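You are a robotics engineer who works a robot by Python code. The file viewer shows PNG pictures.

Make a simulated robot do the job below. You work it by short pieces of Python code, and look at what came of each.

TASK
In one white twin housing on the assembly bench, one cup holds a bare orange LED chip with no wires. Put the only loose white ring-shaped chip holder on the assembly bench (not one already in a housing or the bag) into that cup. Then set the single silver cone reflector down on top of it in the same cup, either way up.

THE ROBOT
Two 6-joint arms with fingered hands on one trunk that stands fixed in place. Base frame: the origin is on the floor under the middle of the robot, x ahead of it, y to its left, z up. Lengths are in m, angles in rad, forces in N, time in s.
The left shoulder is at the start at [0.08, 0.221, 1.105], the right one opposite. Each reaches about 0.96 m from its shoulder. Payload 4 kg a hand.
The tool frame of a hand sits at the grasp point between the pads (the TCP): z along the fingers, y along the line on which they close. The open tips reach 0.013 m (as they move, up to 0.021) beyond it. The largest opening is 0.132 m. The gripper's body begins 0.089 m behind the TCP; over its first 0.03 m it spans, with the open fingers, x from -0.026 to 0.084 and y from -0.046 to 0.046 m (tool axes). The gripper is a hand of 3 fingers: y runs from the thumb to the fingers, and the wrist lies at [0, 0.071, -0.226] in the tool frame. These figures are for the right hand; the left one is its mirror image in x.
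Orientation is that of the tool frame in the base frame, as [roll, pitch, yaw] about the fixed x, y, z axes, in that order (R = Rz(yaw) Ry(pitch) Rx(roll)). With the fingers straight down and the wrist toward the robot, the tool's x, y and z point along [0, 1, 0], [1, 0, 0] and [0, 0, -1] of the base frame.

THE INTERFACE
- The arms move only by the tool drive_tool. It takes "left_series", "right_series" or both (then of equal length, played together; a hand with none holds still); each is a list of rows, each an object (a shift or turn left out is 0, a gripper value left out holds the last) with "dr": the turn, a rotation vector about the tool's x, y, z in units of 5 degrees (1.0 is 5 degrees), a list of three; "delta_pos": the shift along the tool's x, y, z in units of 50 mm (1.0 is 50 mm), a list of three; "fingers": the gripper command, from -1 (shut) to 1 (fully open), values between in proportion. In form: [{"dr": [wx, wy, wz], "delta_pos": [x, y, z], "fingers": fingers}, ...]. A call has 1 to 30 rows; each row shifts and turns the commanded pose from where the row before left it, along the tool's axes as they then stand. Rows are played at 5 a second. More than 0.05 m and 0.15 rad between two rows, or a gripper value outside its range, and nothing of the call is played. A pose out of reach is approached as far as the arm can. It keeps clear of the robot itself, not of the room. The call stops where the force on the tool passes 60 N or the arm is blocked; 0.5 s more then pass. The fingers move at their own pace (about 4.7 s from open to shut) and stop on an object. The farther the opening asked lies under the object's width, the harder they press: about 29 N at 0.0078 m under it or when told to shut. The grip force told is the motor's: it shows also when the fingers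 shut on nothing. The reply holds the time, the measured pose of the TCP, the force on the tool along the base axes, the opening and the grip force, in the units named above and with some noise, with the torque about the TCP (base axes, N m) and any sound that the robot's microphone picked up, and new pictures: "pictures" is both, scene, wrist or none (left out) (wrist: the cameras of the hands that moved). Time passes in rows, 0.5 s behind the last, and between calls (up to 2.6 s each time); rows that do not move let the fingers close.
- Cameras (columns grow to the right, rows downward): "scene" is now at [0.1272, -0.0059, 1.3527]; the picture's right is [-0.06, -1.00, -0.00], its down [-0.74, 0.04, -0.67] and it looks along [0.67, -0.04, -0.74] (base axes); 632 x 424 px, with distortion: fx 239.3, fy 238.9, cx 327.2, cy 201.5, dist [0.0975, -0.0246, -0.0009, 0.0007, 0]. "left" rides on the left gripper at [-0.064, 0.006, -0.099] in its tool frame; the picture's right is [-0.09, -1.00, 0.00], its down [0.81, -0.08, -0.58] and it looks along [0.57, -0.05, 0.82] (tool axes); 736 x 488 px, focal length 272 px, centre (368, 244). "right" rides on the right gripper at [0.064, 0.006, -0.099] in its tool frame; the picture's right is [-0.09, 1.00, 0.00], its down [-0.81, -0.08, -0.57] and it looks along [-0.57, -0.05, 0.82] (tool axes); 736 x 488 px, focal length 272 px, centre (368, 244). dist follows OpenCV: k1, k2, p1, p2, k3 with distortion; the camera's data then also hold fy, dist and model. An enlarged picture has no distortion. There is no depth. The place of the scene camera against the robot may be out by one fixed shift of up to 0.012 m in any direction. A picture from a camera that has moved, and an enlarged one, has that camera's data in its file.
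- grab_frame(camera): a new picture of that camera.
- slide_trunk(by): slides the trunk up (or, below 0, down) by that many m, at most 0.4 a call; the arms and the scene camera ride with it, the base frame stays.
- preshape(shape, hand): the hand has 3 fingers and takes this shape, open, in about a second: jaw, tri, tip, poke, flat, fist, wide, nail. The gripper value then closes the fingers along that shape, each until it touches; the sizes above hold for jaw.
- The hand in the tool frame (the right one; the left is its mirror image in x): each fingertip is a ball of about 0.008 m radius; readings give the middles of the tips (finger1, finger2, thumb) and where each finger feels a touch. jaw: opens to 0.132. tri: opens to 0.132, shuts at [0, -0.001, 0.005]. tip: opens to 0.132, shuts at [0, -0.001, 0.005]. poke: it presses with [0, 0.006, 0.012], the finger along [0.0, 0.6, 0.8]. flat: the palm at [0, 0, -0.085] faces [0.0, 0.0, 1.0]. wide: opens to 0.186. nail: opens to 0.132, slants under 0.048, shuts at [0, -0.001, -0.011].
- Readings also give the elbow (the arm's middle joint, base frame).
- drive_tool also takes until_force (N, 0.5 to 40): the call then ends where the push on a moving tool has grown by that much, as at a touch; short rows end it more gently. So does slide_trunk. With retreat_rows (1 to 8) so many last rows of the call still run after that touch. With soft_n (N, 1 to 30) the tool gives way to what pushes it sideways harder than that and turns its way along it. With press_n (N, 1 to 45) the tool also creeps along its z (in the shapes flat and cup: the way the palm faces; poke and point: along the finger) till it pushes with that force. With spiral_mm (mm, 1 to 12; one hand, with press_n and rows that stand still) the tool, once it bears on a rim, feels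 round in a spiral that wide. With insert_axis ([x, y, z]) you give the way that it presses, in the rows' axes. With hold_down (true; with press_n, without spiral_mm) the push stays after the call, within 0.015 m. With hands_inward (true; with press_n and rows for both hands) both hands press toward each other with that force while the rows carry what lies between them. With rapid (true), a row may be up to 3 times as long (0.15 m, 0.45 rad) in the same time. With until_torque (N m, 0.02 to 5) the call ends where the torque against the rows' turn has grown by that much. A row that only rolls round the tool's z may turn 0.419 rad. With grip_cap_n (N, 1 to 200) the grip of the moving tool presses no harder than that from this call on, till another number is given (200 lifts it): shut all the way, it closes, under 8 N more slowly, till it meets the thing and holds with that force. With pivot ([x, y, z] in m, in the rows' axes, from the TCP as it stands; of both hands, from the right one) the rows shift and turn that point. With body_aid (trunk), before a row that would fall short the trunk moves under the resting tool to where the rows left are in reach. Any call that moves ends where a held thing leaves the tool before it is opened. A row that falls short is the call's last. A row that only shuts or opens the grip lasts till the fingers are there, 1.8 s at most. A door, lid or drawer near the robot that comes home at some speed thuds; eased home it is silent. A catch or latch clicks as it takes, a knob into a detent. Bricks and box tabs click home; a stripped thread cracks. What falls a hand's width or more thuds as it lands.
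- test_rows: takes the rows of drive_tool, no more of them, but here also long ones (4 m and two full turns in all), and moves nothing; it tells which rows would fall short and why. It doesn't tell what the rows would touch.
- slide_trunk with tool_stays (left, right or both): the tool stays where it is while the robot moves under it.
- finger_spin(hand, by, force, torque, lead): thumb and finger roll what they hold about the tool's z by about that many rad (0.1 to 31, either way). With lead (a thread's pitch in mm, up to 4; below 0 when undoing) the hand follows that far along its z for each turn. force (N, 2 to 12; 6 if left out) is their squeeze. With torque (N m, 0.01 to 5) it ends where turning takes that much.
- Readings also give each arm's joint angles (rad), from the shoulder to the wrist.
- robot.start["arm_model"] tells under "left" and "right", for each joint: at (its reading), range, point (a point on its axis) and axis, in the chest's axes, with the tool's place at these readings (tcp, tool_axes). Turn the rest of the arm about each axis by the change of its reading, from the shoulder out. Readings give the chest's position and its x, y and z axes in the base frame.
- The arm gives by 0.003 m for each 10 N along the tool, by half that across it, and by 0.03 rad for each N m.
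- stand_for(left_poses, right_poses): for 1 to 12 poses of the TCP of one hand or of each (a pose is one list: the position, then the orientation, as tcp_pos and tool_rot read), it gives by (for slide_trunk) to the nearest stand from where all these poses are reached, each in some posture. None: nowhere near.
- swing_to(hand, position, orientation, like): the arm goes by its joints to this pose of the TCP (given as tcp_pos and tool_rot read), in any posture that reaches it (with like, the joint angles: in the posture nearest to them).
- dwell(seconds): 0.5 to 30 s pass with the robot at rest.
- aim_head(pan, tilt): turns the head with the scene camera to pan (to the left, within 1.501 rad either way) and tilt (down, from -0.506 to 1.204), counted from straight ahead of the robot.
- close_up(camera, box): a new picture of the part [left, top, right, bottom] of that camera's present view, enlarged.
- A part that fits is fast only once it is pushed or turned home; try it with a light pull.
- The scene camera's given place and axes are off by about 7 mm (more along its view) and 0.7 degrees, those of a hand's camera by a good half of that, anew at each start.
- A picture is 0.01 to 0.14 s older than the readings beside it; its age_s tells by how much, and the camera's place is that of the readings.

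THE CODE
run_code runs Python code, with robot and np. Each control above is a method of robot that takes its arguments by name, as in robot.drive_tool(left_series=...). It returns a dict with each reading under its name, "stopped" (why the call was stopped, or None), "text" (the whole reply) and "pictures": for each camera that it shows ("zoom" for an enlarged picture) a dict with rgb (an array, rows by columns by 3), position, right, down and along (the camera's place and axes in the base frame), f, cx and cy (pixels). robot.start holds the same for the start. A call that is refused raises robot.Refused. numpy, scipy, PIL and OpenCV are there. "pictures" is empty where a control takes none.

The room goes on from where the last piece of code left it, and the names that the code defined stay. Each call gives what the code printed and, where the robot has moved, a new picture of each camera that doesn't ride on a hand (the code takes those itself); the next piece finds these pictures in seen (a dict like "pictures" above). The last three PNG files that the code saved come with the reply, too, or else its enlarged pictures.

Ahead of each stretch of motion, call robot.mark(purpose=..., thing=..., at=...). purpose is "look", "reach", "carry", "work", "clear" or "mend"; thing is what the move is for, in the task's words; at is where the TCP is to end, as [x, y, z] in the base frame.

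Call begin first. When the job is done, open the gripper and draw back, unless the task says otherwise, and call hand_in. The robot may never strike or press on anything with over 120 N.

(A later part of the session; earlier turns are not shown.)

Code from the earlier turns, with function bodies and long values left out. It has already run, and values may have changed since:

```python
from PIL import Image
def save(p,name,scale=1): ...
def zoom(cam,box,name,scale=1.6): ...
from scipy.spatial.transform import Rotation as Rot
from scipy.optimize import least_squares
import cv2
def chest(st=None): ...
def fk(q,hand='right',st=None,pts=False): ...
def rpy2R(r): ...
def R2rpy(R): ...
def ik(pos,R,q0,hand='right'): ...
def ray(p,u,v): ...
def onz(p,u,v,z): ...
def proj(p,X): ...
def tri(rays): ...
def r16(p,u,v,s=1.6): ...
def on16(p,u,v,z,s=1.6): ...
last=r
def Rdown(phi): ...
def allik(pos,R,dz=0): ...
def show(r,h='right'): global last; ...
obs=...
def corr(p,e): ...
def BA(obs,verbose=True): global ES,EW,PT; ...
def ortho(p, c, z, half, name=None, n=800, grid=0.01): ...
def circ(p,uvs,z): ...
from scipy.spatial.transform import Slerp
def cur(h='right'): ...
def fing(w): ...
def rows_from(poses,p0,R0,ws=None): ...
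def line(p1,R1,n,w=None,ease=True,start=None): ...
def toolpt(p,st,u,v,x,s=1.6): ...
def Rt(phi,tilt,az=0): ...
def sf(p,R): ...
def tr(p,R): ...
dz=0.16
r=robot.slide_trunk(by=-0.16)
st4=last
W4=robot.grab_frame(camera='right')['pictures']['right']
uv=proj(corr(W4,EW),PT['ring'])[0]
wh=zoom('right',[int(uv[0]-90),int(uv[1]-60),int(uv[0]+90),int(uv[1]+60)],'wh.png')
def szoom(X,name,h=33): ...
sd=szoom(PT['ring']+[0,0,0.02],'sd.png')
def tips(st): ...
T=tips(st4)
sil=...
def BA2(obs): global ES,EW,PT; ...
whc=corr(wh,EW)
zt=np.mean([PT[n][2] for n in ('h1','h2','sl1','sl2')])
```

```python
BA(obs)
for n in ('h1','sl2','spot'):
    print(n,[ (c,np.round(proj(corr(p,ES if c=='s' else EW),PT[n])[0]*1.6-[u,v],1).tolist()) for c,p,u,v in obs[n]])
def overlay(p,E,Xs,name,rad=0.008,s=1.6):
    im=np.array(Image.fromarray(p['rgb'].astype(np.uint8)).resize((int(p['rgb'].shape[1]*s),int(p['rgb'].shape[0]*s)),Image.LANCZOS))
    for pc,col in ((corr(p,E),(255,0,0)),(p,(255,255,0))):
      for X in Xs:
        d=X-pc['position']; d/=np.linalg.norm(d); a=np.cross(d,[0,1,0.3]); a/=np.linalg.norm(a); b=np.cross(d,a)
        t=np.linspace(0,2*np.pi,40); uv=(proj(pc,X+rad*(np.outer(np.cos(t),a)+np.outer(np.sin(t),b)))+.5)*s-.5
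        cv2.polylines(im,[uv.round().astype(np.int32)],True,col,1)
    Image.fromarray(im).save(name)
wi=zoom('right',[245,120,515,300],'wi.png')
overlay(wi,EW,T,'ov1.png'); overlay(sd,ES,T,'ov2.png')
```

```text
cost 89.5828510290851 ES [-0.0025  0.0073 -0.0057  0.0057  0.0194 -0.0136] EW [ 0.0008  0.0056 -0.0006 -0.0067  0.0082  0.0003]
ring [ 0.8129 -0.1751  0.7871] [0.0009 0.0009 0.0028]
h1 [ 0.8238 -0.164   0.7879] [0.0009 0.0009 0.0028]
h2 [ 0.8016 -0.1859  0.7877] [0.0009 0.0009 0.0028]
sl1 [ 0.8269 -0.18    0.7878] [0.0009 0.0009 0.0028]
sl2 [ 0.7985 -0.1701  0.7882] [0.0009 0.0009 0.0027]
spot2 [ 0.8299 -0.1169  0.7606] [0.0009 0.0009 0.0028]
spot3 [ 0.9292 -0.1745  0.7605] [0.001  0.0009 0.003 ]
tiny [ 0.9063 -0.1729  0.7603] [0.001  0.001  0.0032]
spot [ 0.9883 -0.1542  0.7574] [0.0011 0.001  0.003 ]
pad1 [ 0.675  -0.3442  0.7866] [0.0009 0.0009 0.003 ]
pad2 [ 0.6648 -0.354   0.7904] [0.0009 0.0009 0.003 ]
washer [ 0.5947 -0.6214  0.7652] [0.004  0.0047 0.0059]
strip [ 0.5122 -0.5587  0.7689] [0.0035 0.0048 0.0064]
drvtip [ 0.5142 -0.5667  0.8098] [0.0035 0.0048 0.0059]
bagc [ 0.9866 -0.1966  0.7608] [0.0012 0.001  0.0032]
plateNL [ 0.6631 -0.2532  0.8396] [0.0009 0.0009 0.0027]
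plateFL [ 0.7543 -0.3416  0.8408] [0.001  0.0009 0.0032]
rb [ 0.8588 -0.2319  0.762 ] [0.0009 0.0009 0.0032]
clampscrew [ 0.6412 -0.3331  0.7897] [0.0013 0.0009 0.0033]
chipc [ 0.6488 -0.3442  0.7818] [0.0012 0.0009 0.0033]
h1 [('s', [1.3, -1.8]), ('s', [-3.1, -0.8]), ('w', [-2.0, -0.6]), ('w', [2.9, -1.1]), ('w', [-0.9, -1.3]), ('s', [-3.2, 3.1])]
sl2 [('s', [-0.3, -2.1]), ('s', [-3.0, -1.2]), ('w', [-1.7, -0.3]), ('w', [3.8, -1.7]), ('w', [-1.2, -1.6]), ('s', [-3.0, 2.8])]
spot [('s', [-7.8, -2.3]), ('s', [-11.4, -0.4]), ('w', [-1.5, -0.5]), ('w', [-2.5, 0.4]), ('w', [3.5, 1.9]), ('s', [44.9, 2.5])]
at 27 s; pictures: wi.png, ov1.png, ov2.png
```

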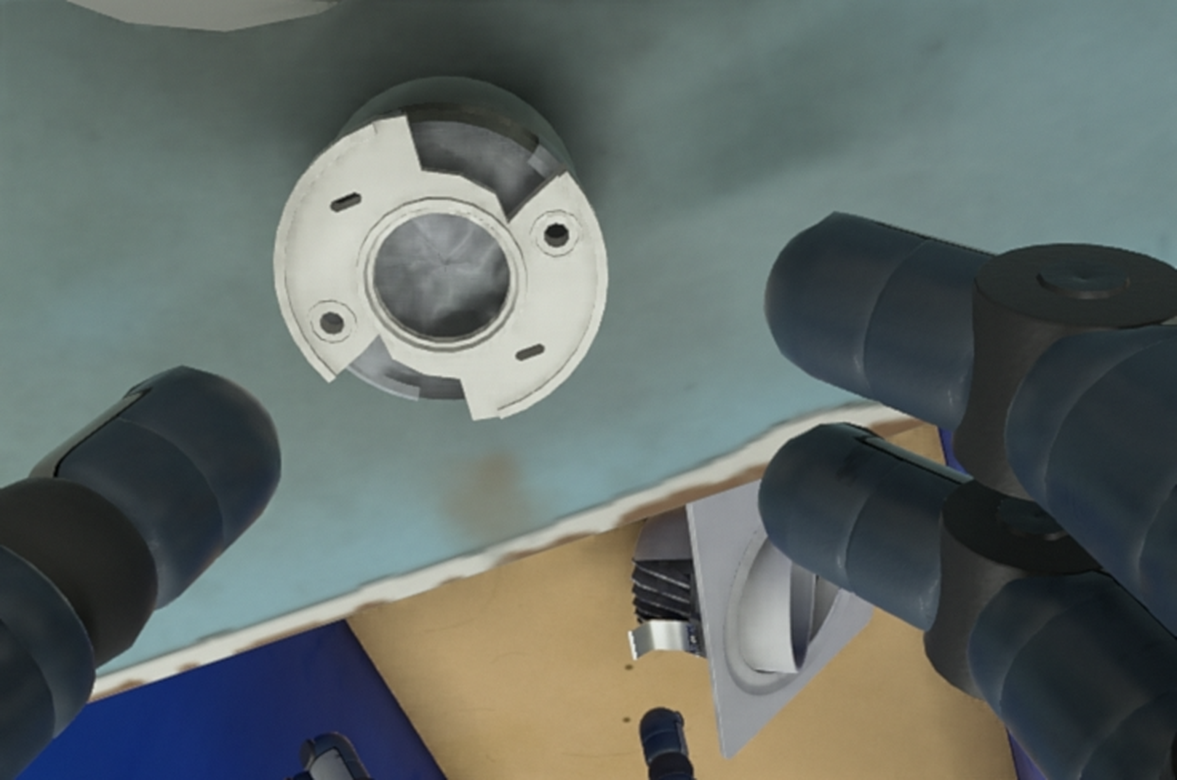

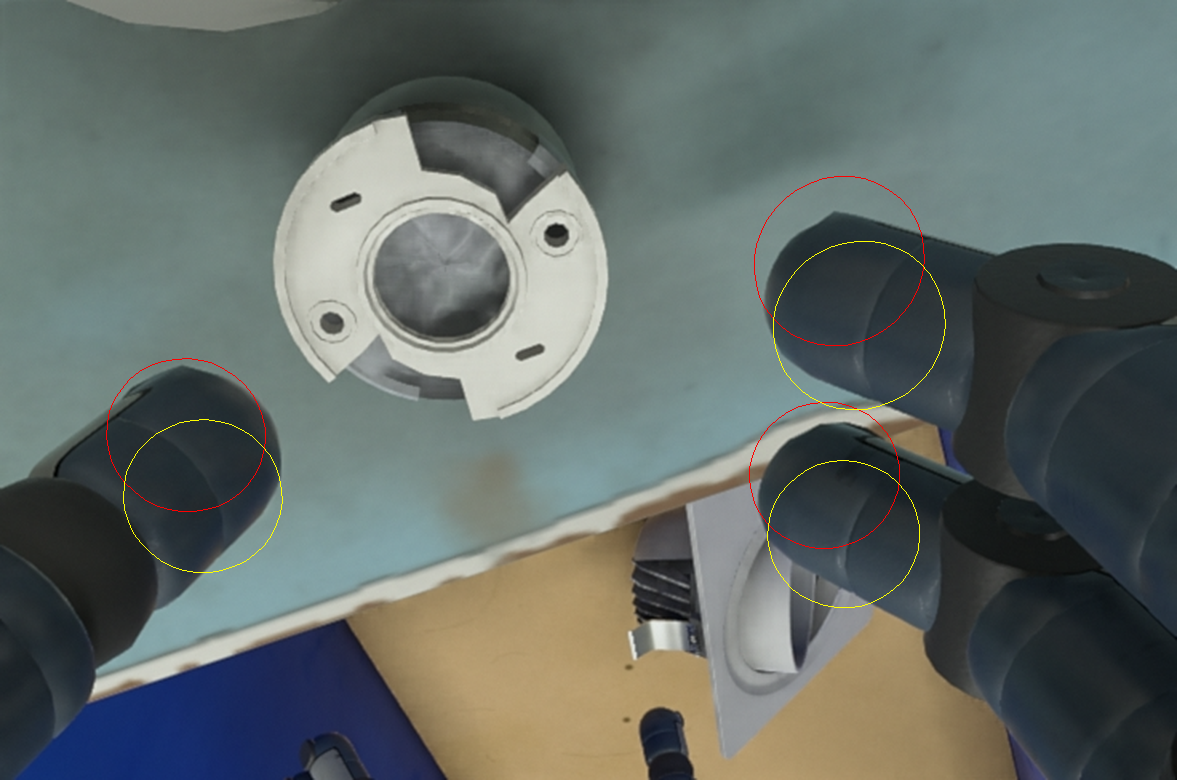

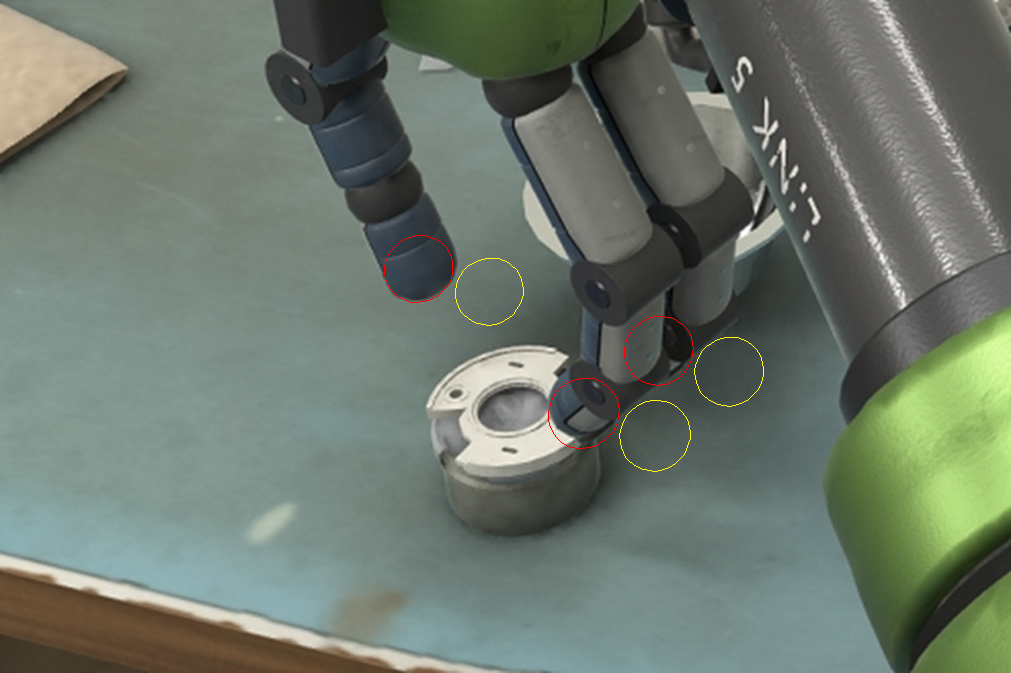

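```python
obs['spot'].pop()
sil[4]=('s',sd,T[1],[(550,405),(560,428),(553,387)],0)
BA2(obs)
whc=corr(wh,EW)
zt=np.mean([PT[n][2] for n in ('h1','h2','sl1','sl2')]); print(zt)
ringout=[(337,375),(352,290),(400,212),(484,158),(358,462),(420,547),(778,232),(822,305),(839,390),(822,470),(770,545),(680,601)]
print('outer',circ(whc,ringout,zt+0.0007))
for z in (zt-0.003,zt-0.004): print('pot top',circ(whc,[(548,157),(640,160),(720,197),(447,526),(500,559),(555,574),(620,573)],z))
print('pot base',circ(whc,[(440,170),(480,125),(540,95),(600,88),(680,107),(750,160),(780,210)],PT['spot3'][2]))
overlay(wi,EW,T,'ov1.png')
se=szoom(PT['ring'],'se.png',14)
```

```text
cost 25.213642585917768 ES [-0.0004  0.0104 -0.0057  0.0075  0.0171 -0.0132] EW [-0.0006  0.0022  0.0008 -0.0088  0.0092  0.0011] r [0.0083 0.0088] [ 1.2423  0.5099 -0.2787 -0.7792 -2.0638 -1.4258  0.0629  0.6682  1.3095  1.1324  0.538   0.3922 -0.2344  0.1823  0.2322 -0.0577 -0.7654 -1.2645
 -0.007 ]
ring [ 0.8144 -0.1757  0.7837] [0.0006 0.0007 0.0015]
h1 [ 0.8255 -0.1645  0.7842] [0.0005 0.0006 0.0012]
h2 [ 0.8032 -0.1866  0.7841] [0.0005 0.0006 0.0013]
sl1 [ 0.8286 -0.1807  0.7842] [0.0005 0.0006 0.0012]
sl2 [ 0.8001 -0.1706  0.7845] [0.0005 0.0006 0.0011]
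spot2 [ 0.8315 -0.1172  0.757 ] [0.0007 0.0007 0.0014]
spot3 [ 0.9308 -0.1753  0.7572] [0.001  0.0007 0.0018]
tiny [ 0.9079 -0.1735  0.7567] [0.001  0.0009 0.0023]
spot [ 0.9874 -0.1567  0.7569] [0.0013 0.0008 0.0018]
pad1 [ 0.6764 -0.3449  0.7827] [0.0008 0.0008 0.0024]
pad2 [ 0.6661 -0.3548  0.7866] [0.0008 0.0008 0.0024]
washer [ 0.5956 -0.6226  0.7614] [0.0048 0.0059 0.0068]
strip [ 0.5126 -0.5597  0.7651] [0.0043 0.0061 0.0075]
drvtip [ 0.5147 -0.5681  0.8058] [0.0041 0.006  0.0067]
bagc [ 0.988  -0.1973  0.7575] [0.0014 0.0008 0.0022]
plateNL [ 0.6645 -0.2539  0.8363] [0.0007 0.0006 0.0014]
plateFL [ 0.756  -0.3424  0.837 ] [0.0008 0.0007 0.0028]
rb [ 0.8602 -0.2329  0.7594] [0.0007 0.0006 0.0026]
clampscrew [ 0.6429 -0.3338  0.7872] [0.0013 0.0008 0.0027]
chipc [ 0.6505 -0.3449  0.7793] [0.0013 0.0008 0.0028]
0.7842400975609015
outer (array([ 0.8143, -0.1758,  0.0211]), np.float64(8.481424267389043e-05))
pot top (array([ 0.8146, -0.1756,  0.0193]), np.float64(0.0002748194855732855))
pot top (array([ 0.8145, -0.1752,  0.0194]), np.float64(0.0002767164778982867))
pot base (array([ 0.8142, -0.1752,  0.0187]), np.float64(7.17865743431155e-05))
at 27 s; pictures: ov1.png, se.png
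```

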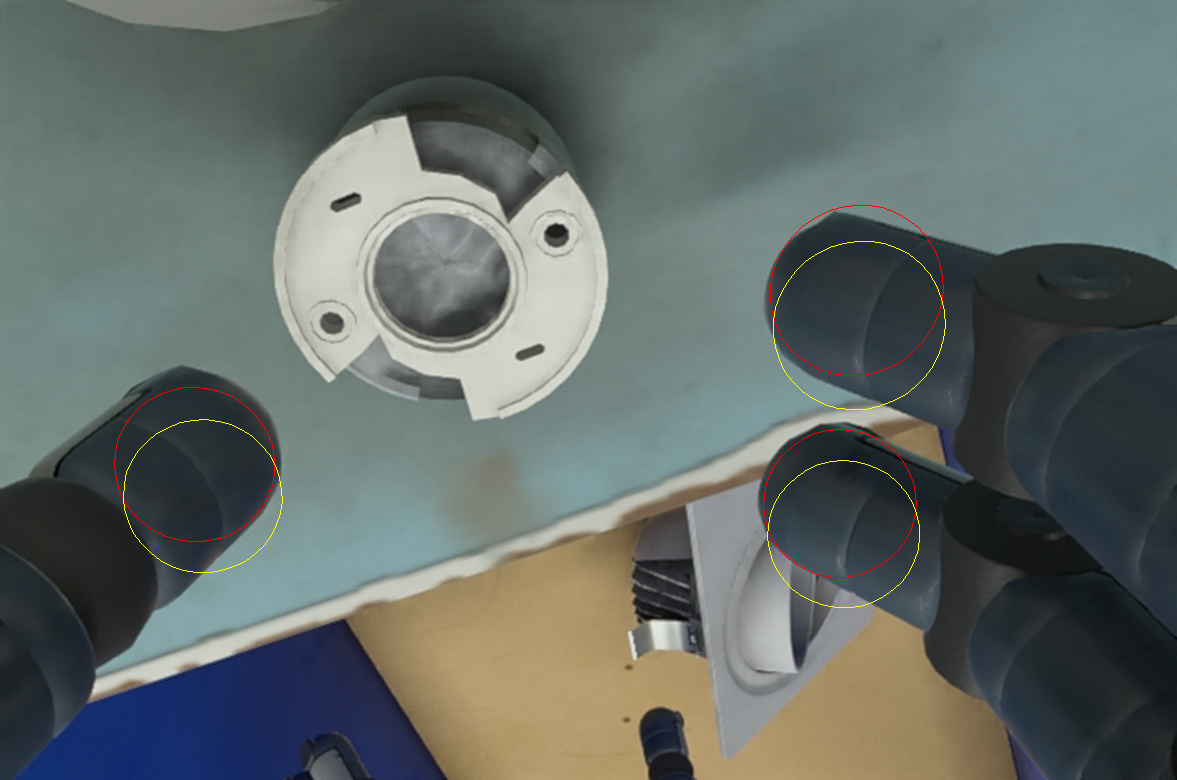

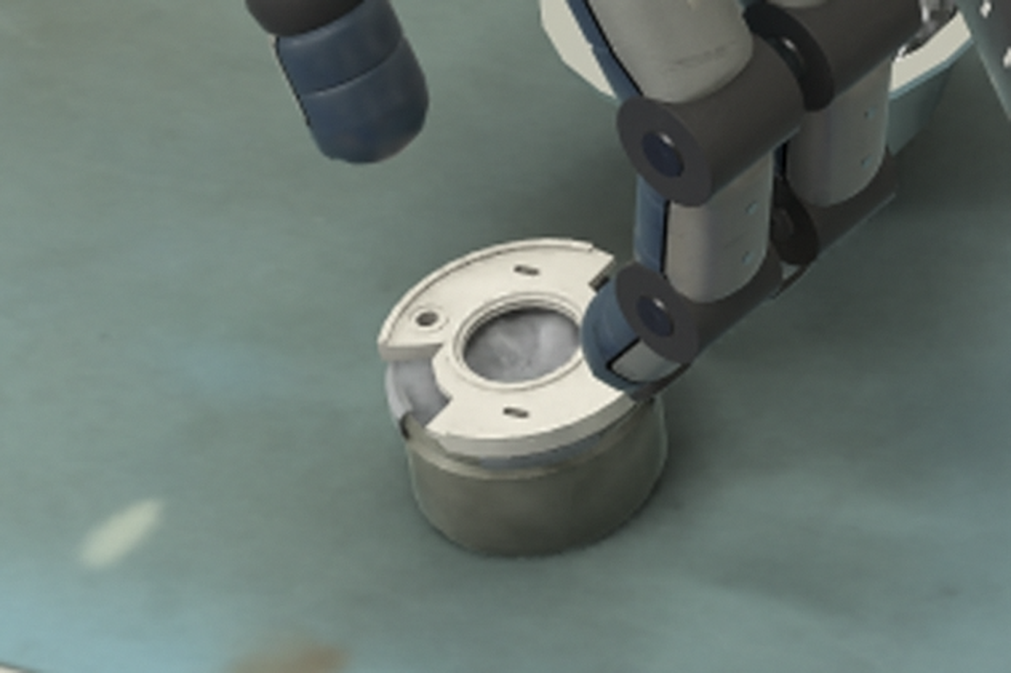

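```python
Rg=Rdown(207.5); ringc=np.array([0.8143,-0.1758,0.7833])
tgt=ringc-Rg@np.array([0.0002,0.0008,0.0042])
p0,R0=cur(); n=7; sl=Slerp([0,1],Rot.from_matrix([R0,Rg])); poses=[]
for i in range(1,n+1):
    s=i/n; a=min(1,s*1.8); a=a*a*(3-2*a); b=s*s*(3-2*s)
    poses.append((np.r_[p0[:2]+(tgt-p0)[:2]*a,p0[2]+(tgt[2]-p0[2])*b],sl(a).as_matrix()))
robot.mark(purpose='reach',thing='white ring-shaped chip holder',at=tgt.tolist())
r=robot.drive_tool(right_series=rows_from(poses,p0,R0),until_force=5); show(r); print(tgt); print(tips(r))
wj=zoom('right',[245,120,515,300],'wj.png'); sf_=szoom(ringc,'sf.png',20)
```

```text
t 29.5 stopped None
   tcp_pos [0.8137, -0.176, 0.7879]
   tool_rot [-3.138, -0.002, -1.086]
   force [-0.5, 0.3, 0.6]
   torque [0.03, -0.04, 0.02]
   width 0.0501
   gripper_force 0.1
   fingertips [[0.0127, 0.033, 0.0046], [-0.0121, 0.033, 0.005], [0.0001, -0.0342, 0.0035]]
   joint angles [-0.017, 0.942, 0.0, 0.855, -2.82, 1.166, -0.499]
   ["right joints allow a turn about the tool's z of: [0.0, -0.698]"]
[ 0.8149 -0.1753  0.7875]
[[ 0.7904 -0.2026  0.7832]
 [ 0.7789 -0.1807  0.7828]
 [ 0.844  -0.1602  0.7845]]
at 30 s; pictures: scene, wj.png, sf.png
```

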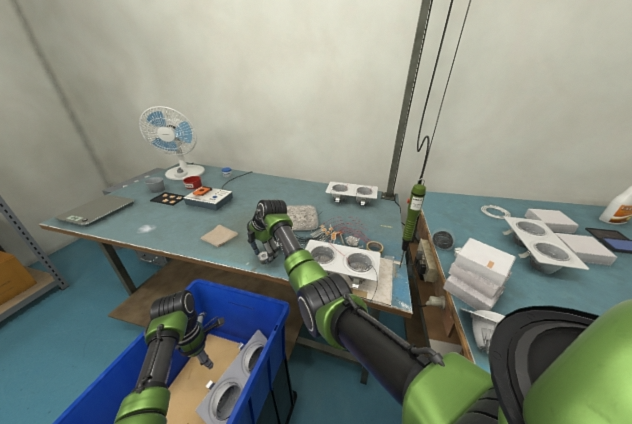

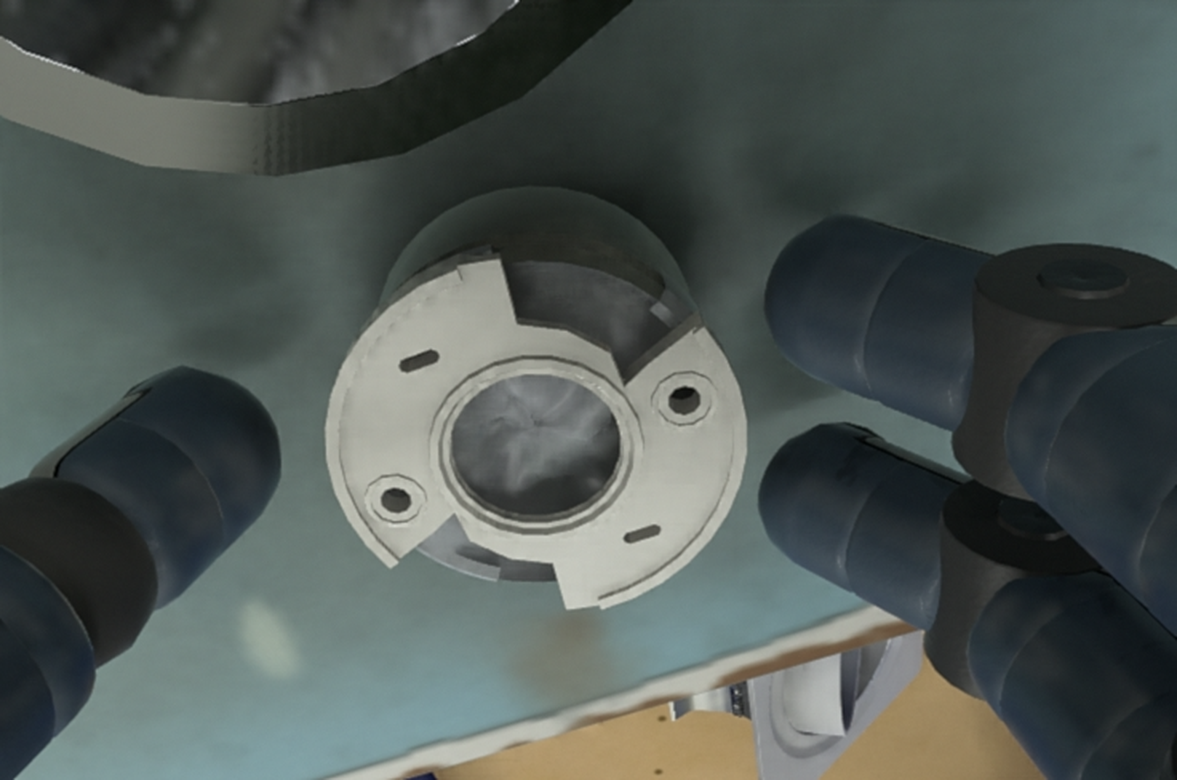

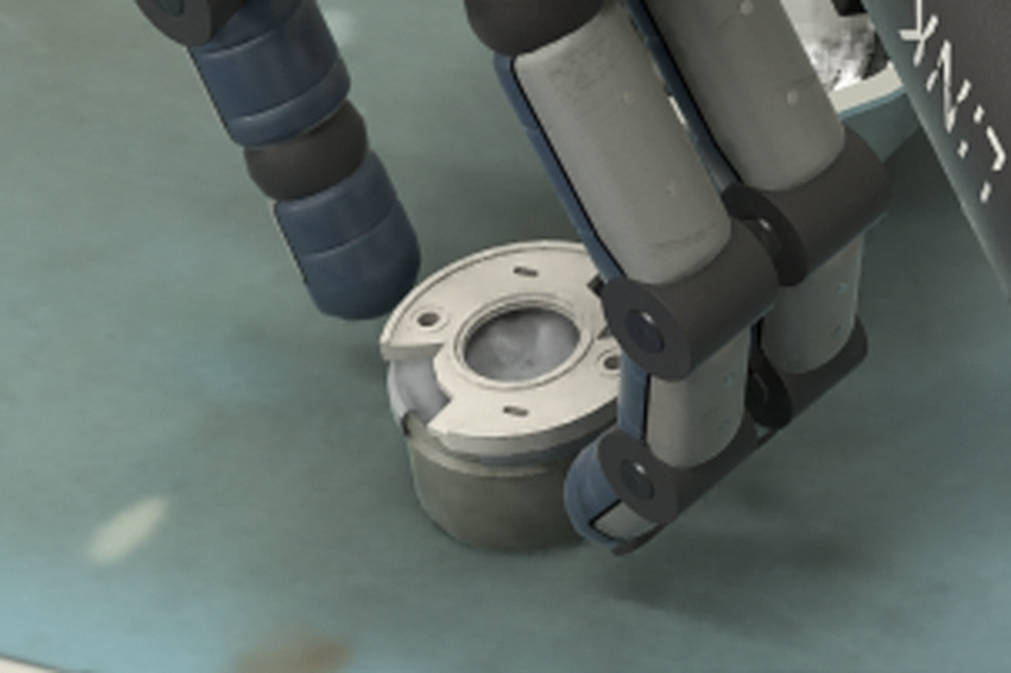

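```python
robot.mark(purpose='reach',thing='white ring-shaped chip holder',at=tgt.tolist())
rows=line(tgt,None,1); rows[0]['fingers']=-1
rows+=[{'fingers':-1}]*3
r=robot.drive_tool(right_series=rows,grip_cap_n=5); show(r); print(tips(r))
wk=zoom('right',[245,120,515,300],'wk.png'); sg=szoom(ringc,'sg.png',20)
```

```text
t 30.8 stopped None
   tcp_pos [0.8156, -0.1759, 0.7871]
   tool_rot [-3.138, -0.002, -1.086]
   force [-0.7, 0.7, -0.2]
   torque [-0.01, -0.01, 0.01]
   width 0.0359
   gripper_force 5.0
   fingertips [[0.0123, 0.0258, 0.0046], [-0.0114, 0.0261, 0.0053], [-0.0003, -0.0247, 0.0038]]
   joint angles [-0.019, 0.948, 0.0, 0.846, -2.822, 1.161, -0.499]
   ['right_mean force: [0.08, 0.23, -0.13]', 'right_touch: [[0.0086, 0.0216, 0.0023], [-0.009, 0.0213, 0.0021], [0.0003, -0.0181, 0.0018]]', "right joints allow a turn about the tool's z of: [0.0, -0.524]"]
[[ 0.7985 -0.1988  0.7824]
 [ 0.7872 -0.178   0.7817]
 [ 0.8373 -0.1641  0.7834]]
at 31 s; pictures: scene, wk.png, sg.png
```

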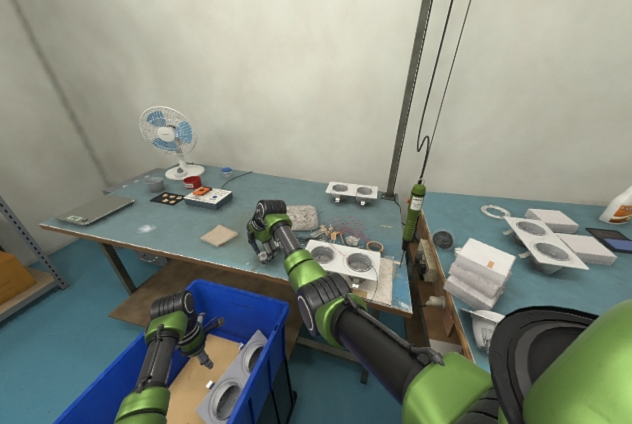

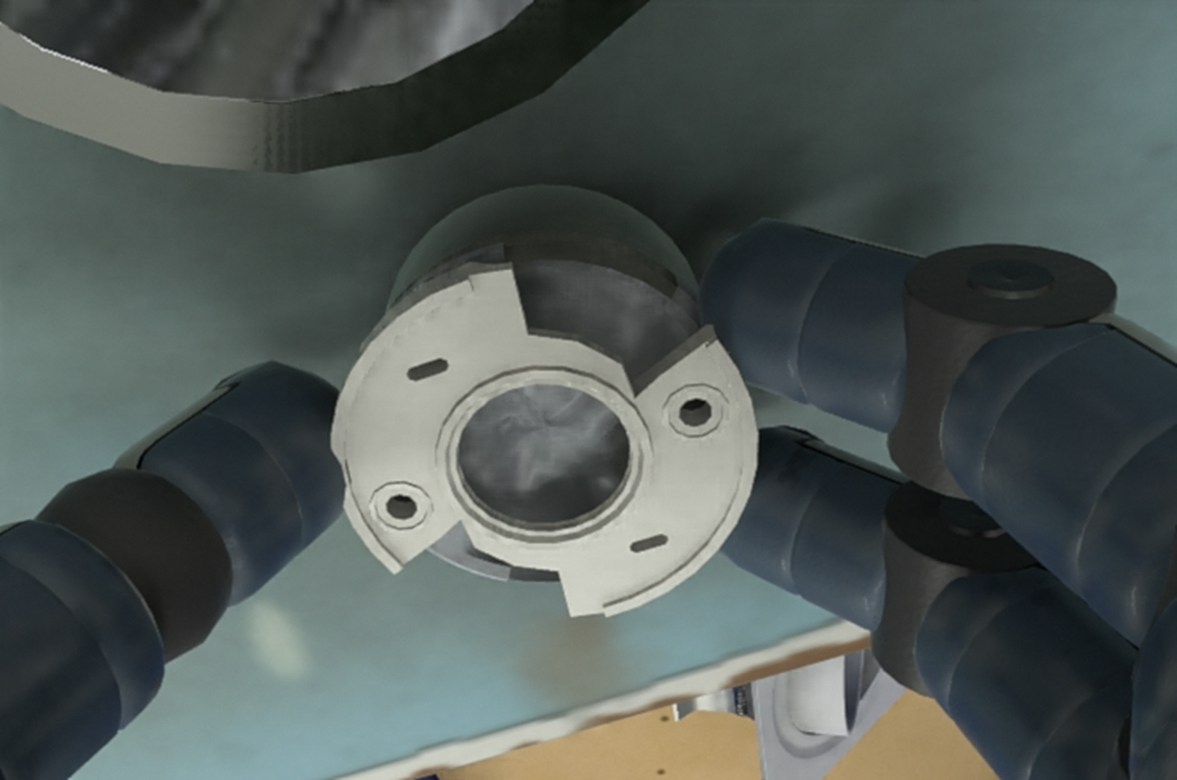

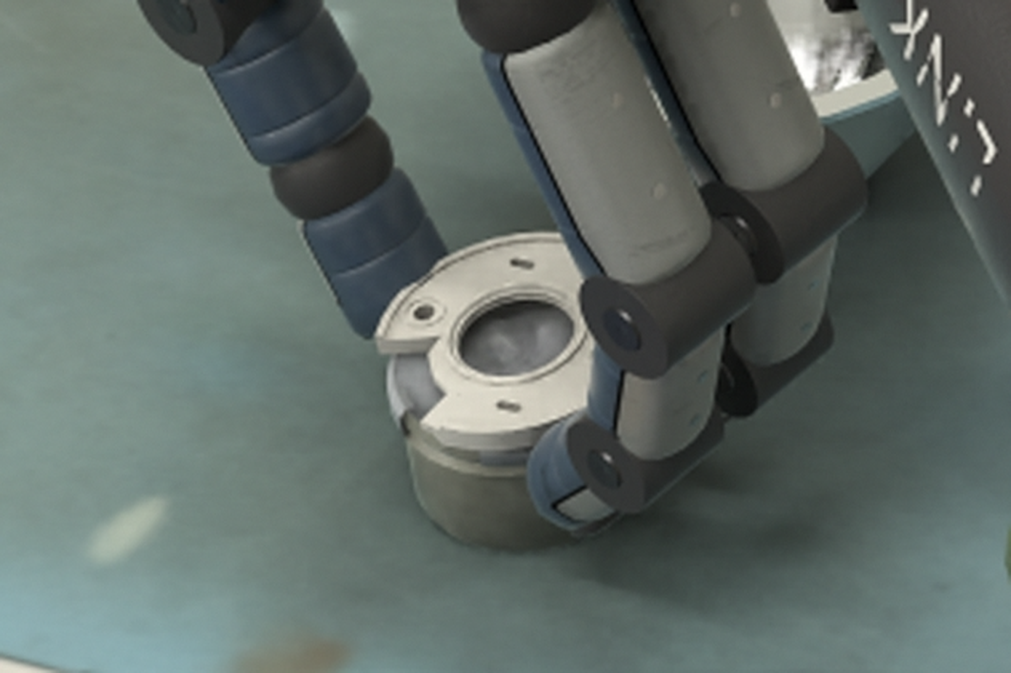

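```python
p0,R0=cur()
robot.mark(purpose='carry',thing='white ring-shaped chip holder',at=[0.665,-0.345,0.84])
r=robot.drive_tool(right_series=line(p0+[0,0,0.016],None,3)); show(r)
wl=zoom('right',[245,120,515,300],'wl.png'); sh=szoom(ringc,'sh.png',20)
```

```text
t 31.9 stopped None
   tcp_pos [0.8157, -0.1743, 0.8018]
   tool_rot [-3.138, -0.002, -1.086]
   force [-0.2, 0.0, 0.2]
   torque [0.02, 0.02, 0.0]
   width 0.0346
   gripper_force 5.3
   fingertips [[0.0124, 0.025, 0.0048], [-0.0121, 0.0247, 0.0046], [0.0005, -0.0236, 0.0031]]
   joint angles [-0.019, 0.951, 0.0, 0.88, -2.827, 1.197, -0.485]
   ['right_touch: [[0.0092, 0.0192, 0.0055], [-0.008, 0.0193, 0.0051], [0.0003, -0.0156, 0.0032]]', "right joints allow a turn about the tool's z of: [0.0, -0.698]"]
at 32 s; pictures: scene, wl.png, sh.png
```

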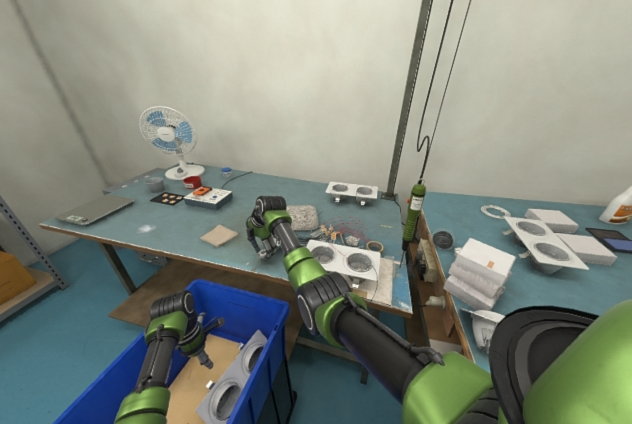

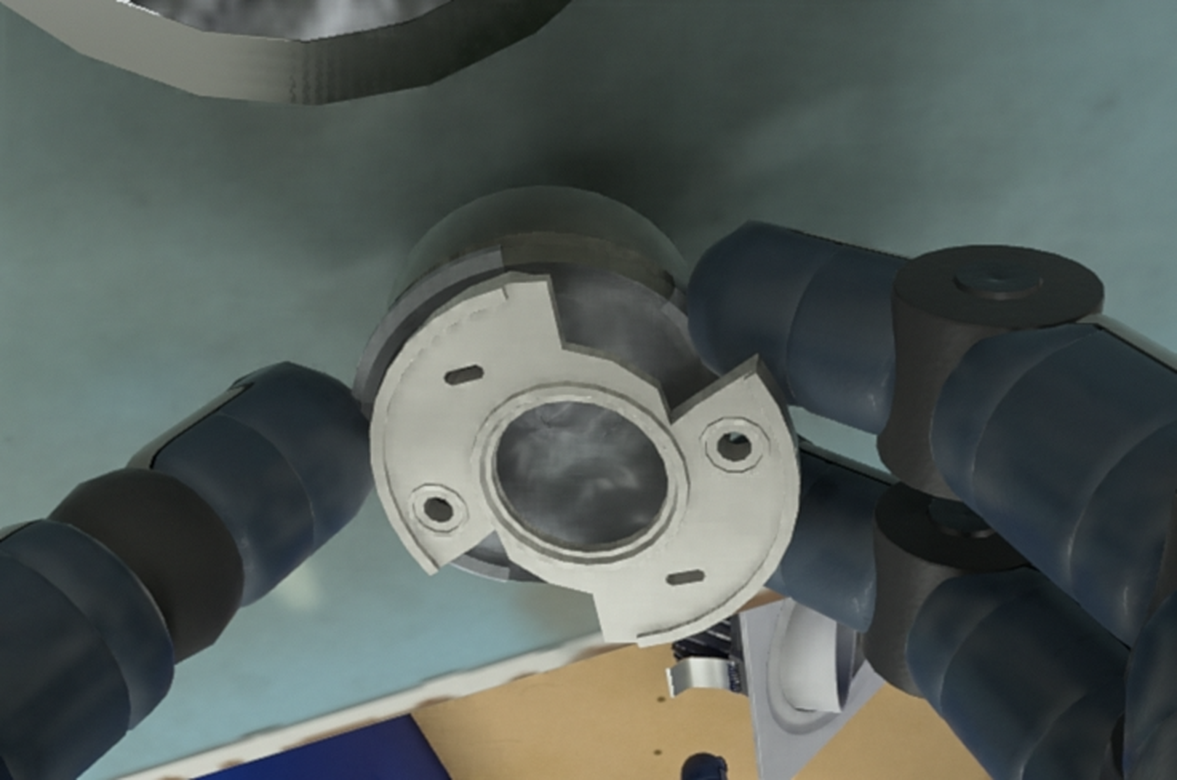

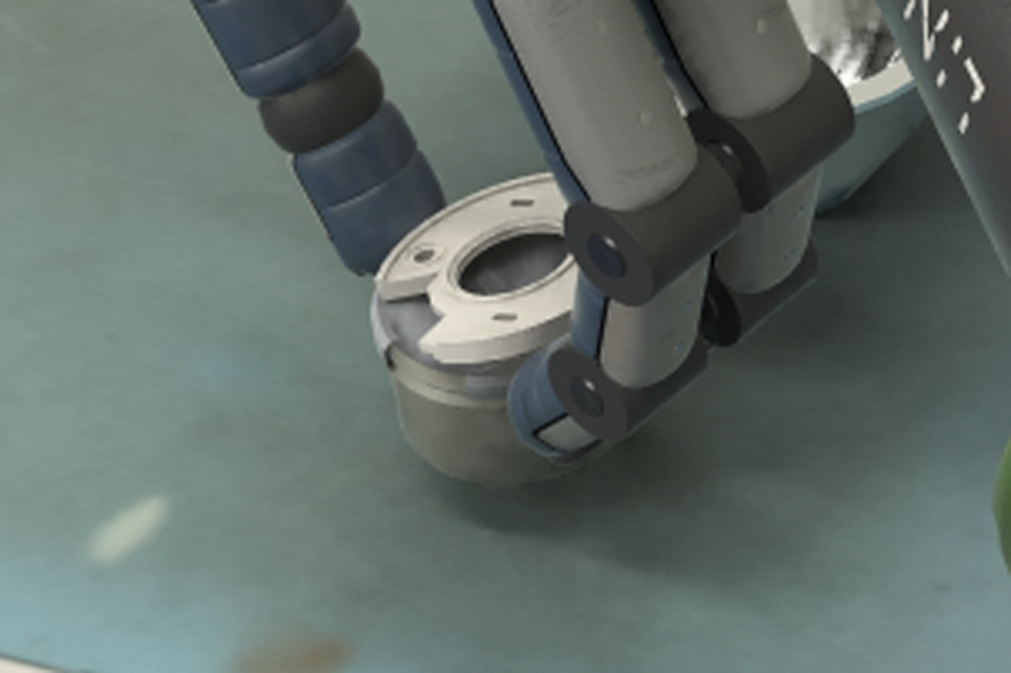

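```python
robot.mark(purpose='mend',thing='white ring-shaped chip holder',at=[0.8156,-0.1757,0.787])
r=robot.drive_tool(right_series=line([0.8156,-0.1757,0.7866],None,4),until_force=2.5); show(r)
si=szoom(ringc,'si.png',20)
```

```text
t 33.3 stopped None
   tcp_pos [0.8164, -0.1761, 0.7874]
   tool_rot [-3.136, -0.002, -1.086]
   force [0.6, -0.9, -1.0]
   torque [-0.02, 0.01, 0.02]
   width 0.0346
   gripper_force 4.8
   fingertips [[0.0124, 0.025, 0.0048], [-0.0121, 0.0247, 0.0046], [0.0005, -0.0236, 0.0031]]
   joint angles [-0.017, 0.951, 0.0, 0.841, -2.82, 1.161, -0.499]
   ['right_touch: [[0.0092, 0.0188, 0.0052], [-0.0079, 0.0182, 0.0058], [0.001, -0.0159, 0.0049]]', "right joints allow a turn about the tool's z of: [0.0, -0.524]"]
at 33 s; pictures: scene, si.png
```

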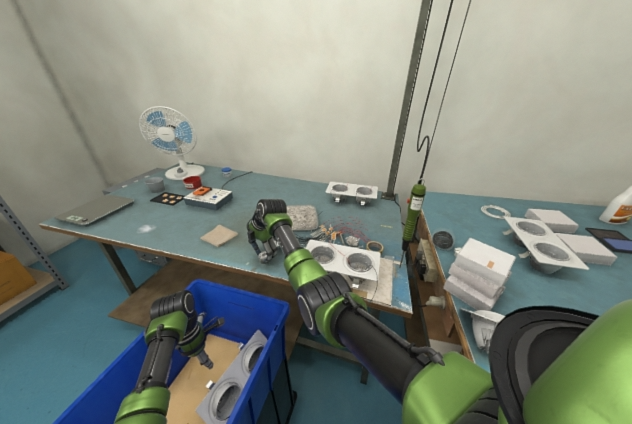

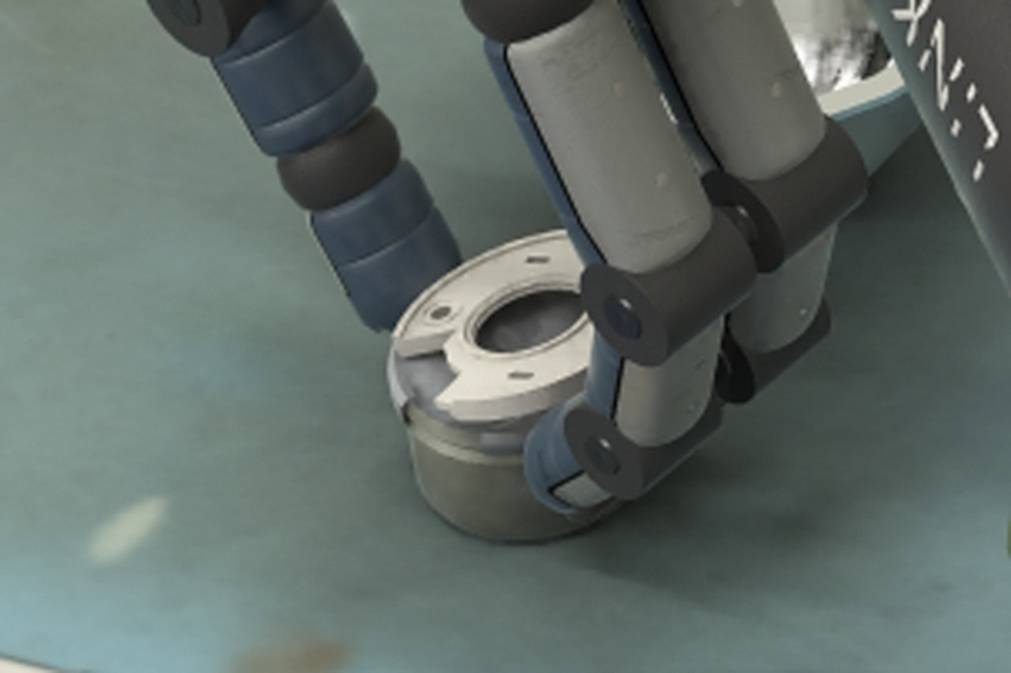

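```python
rows=[{'delta_pos':[0,0,0.001/0.05]},{},{'fingers':fing(0.040)},{'fingers':fing(0.046)},{'fingers':fing(0.052)}]
r=robot.drive_tool(right_series=rows); show(r); st5=r; print(tips(r))
wm=zoom('right',[245,120,515,300],'wm.png'); sj=szoom(ringc,'sj.png',20)
```

```text
t 35.1 stopped None
   tcp_pos [0.8158, -0.1759, 0.7862]
   tool_rot [-3.138, -0.002, -1.086]
   force [0.1, 0.0, -0.7]
   torque [-0.03, 0.0, 0.03]
   width 0.0519
   gripper_force 0.0
   fingertips [[0.0117, 0.0332, 0.0053], [-0.0118, 0.0342, 0.0044], [0.0, -0.0337, 0.0041]]
   joint angles [-0.017, 0.946, 0.0, 0.846, -2.82, 1.161, -0.501]
   ['right_mean force: [-0.05, 0.15, 0.08]', "right joints allow a turn about the tool's z of: [0.0, -0.524]"]
[[ 0.7919 -0.2017  0.7808]
 [ 0.7801 -0.1814  0.7817]
 [ 0.8456 -0.1602  0.7822]]
at 35 s; pictures: scene, wm.png, sj.png
```

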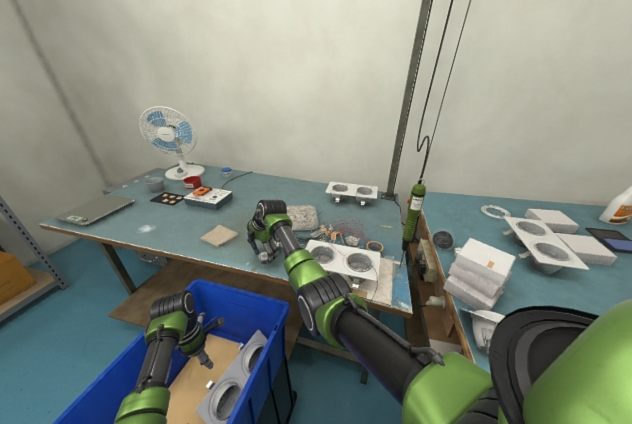

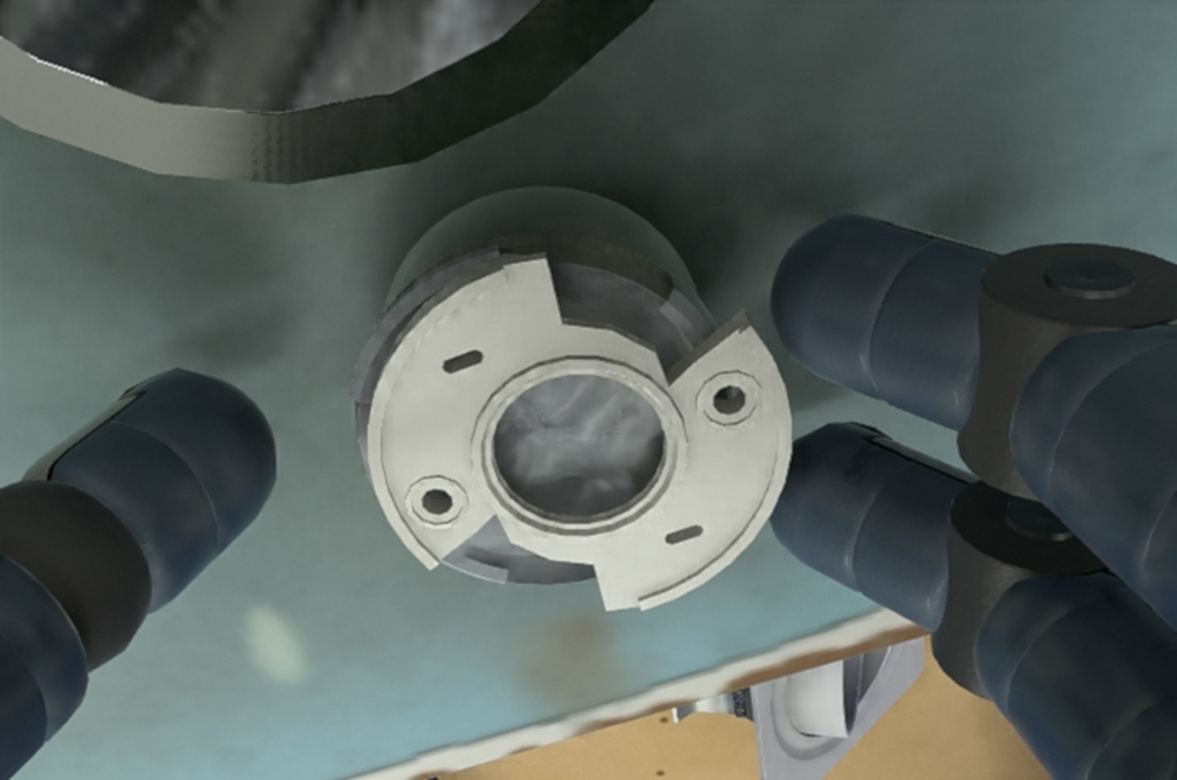

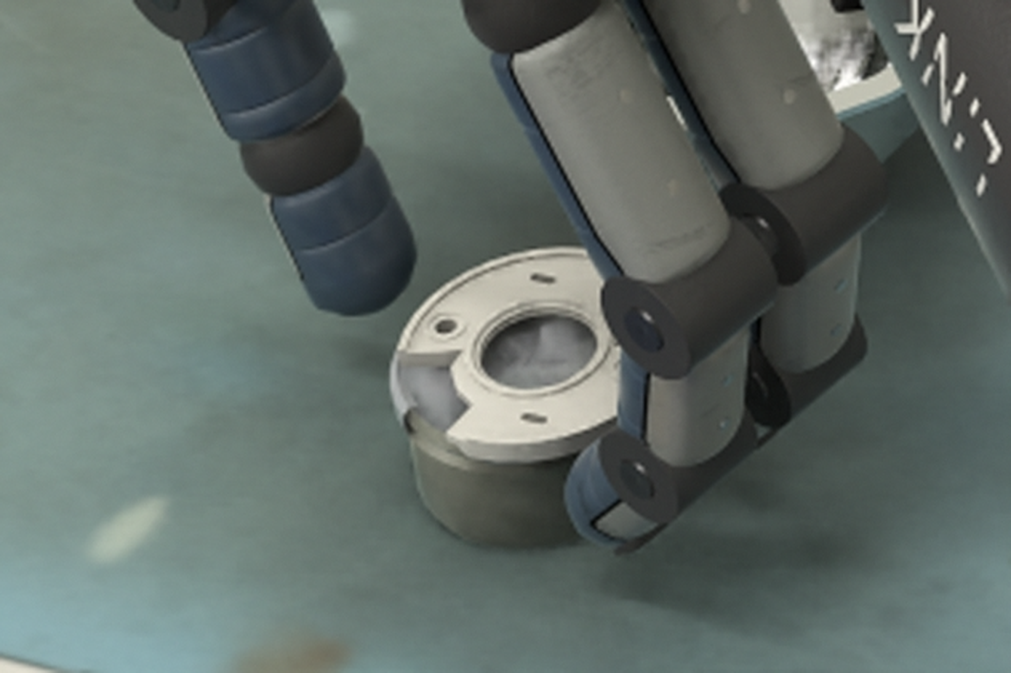

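```python
P5,R5=cur()
for n,a,b in [('h1',(437,501),(444,326)),('sl1',(463,361),(543,278)),('sl2',(684,535),(534,417))]:
    X,e=tri([r16(corr(wm,EW),*a),r16(corr(sj,ES),*b)]); print(n,X,R5.T@(X-P5),e)
for n,a,b in [('h1',(395,500),(428,318)),('sl1',(419,360),(526,271)),('sl2',(642,534),(516,411))]:
    X,e=tri([r16(corr(wj,EW),*a),r16(corr(sf_,ES),*b)]); print(n,X,e)
for n,a,b in [('h1',(402,506),(424,313)),('sl1',(428,369),(521,263)),('sl2',(649,544),(509,406))]:
    X,e=tri([r16(corr(wk,EW),*a),r16(corr(sg,ES),*b)]); print('held',n,X,e)
for n,a,b in [('h1',(438,510),(424,256)),('sl1',(464,375),(522,203)),('sl2',(686,578),(505,317))]:
    X,e=tri([r16(corr(wl,EW),*a),r16(corr(sh,ES),*b)]); print('lifted',n,X,e)
overlay(wm,EW,tips(st5),'ov1.png'); overlay(sj,ES,tips(st5),'ov2.png')
```

```text
h1 [ 0.823  -0.1667  0.7845] [-0.0048 -0.0107  0.0018] [np.float64(0.0002824752322704673), np.float64(0.0002824752322706183)]
sl1 [ 0.8261 -0.1828  0.7846] [ 0.0109 -0.0059  0.0016] [np.float64(0.00016747688511972868), np.float64(0.000167476885119808)]
sl2 [ 0.7978 -0.1729  0.7848] [-0.011   0.0146  0.0013] [np.float64(0.00012031839311092296), np.float64(0.00012031839311105304)]
h1 [ 0.8252 -0.1646  0.7853] [np.float64(9.389226982785745e-05), np.float64(9.38922698278048e-05)]
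sl1 [ 0.8283 -0.1807  0.7852] [np.float64(2.037259292444521e-05), np.float64(2.0372592924434754e-05)]
sl2 [ 0.7997 -0.1706  0.7855] [np.float64(0.00011878039360740753), np.float64(0.00011878039360734088)]
held h1 [ 0.8252 -0.1643  0.7864] [np.float64(9.984991480106906e-05), np.float64(9.984991480109523e-05)]
held sl1 [ 0.8282 -0.1803  0.7871] [np.float64(0.00019667560071785444), np.float64(0.00019667560071788965)]
held sl2 [ 0.7999 -0.1699  0.7866] [np.float64(6.599501047857527e-06), np.float64(6.59950104799723e-06)]
lifted h1 [ 0.8215 -0.1648  0.8009] [np.float64(0.00018630781748930946), np.float64(0.00018630781748914103)]
lifted sl1 [ 0.8246 -0.1808  0.802 ] [np.float64(9.746928852322797e-05), np.float64(9.746928852316708e-05)]
lifted sl2 [ 0.7965 -0.1705  0.8071] [np.float64(0.000147407444673116), np.float64(0.00014740744467309214)]
at 35 s; pictures: ov1.png, ov2.png
```

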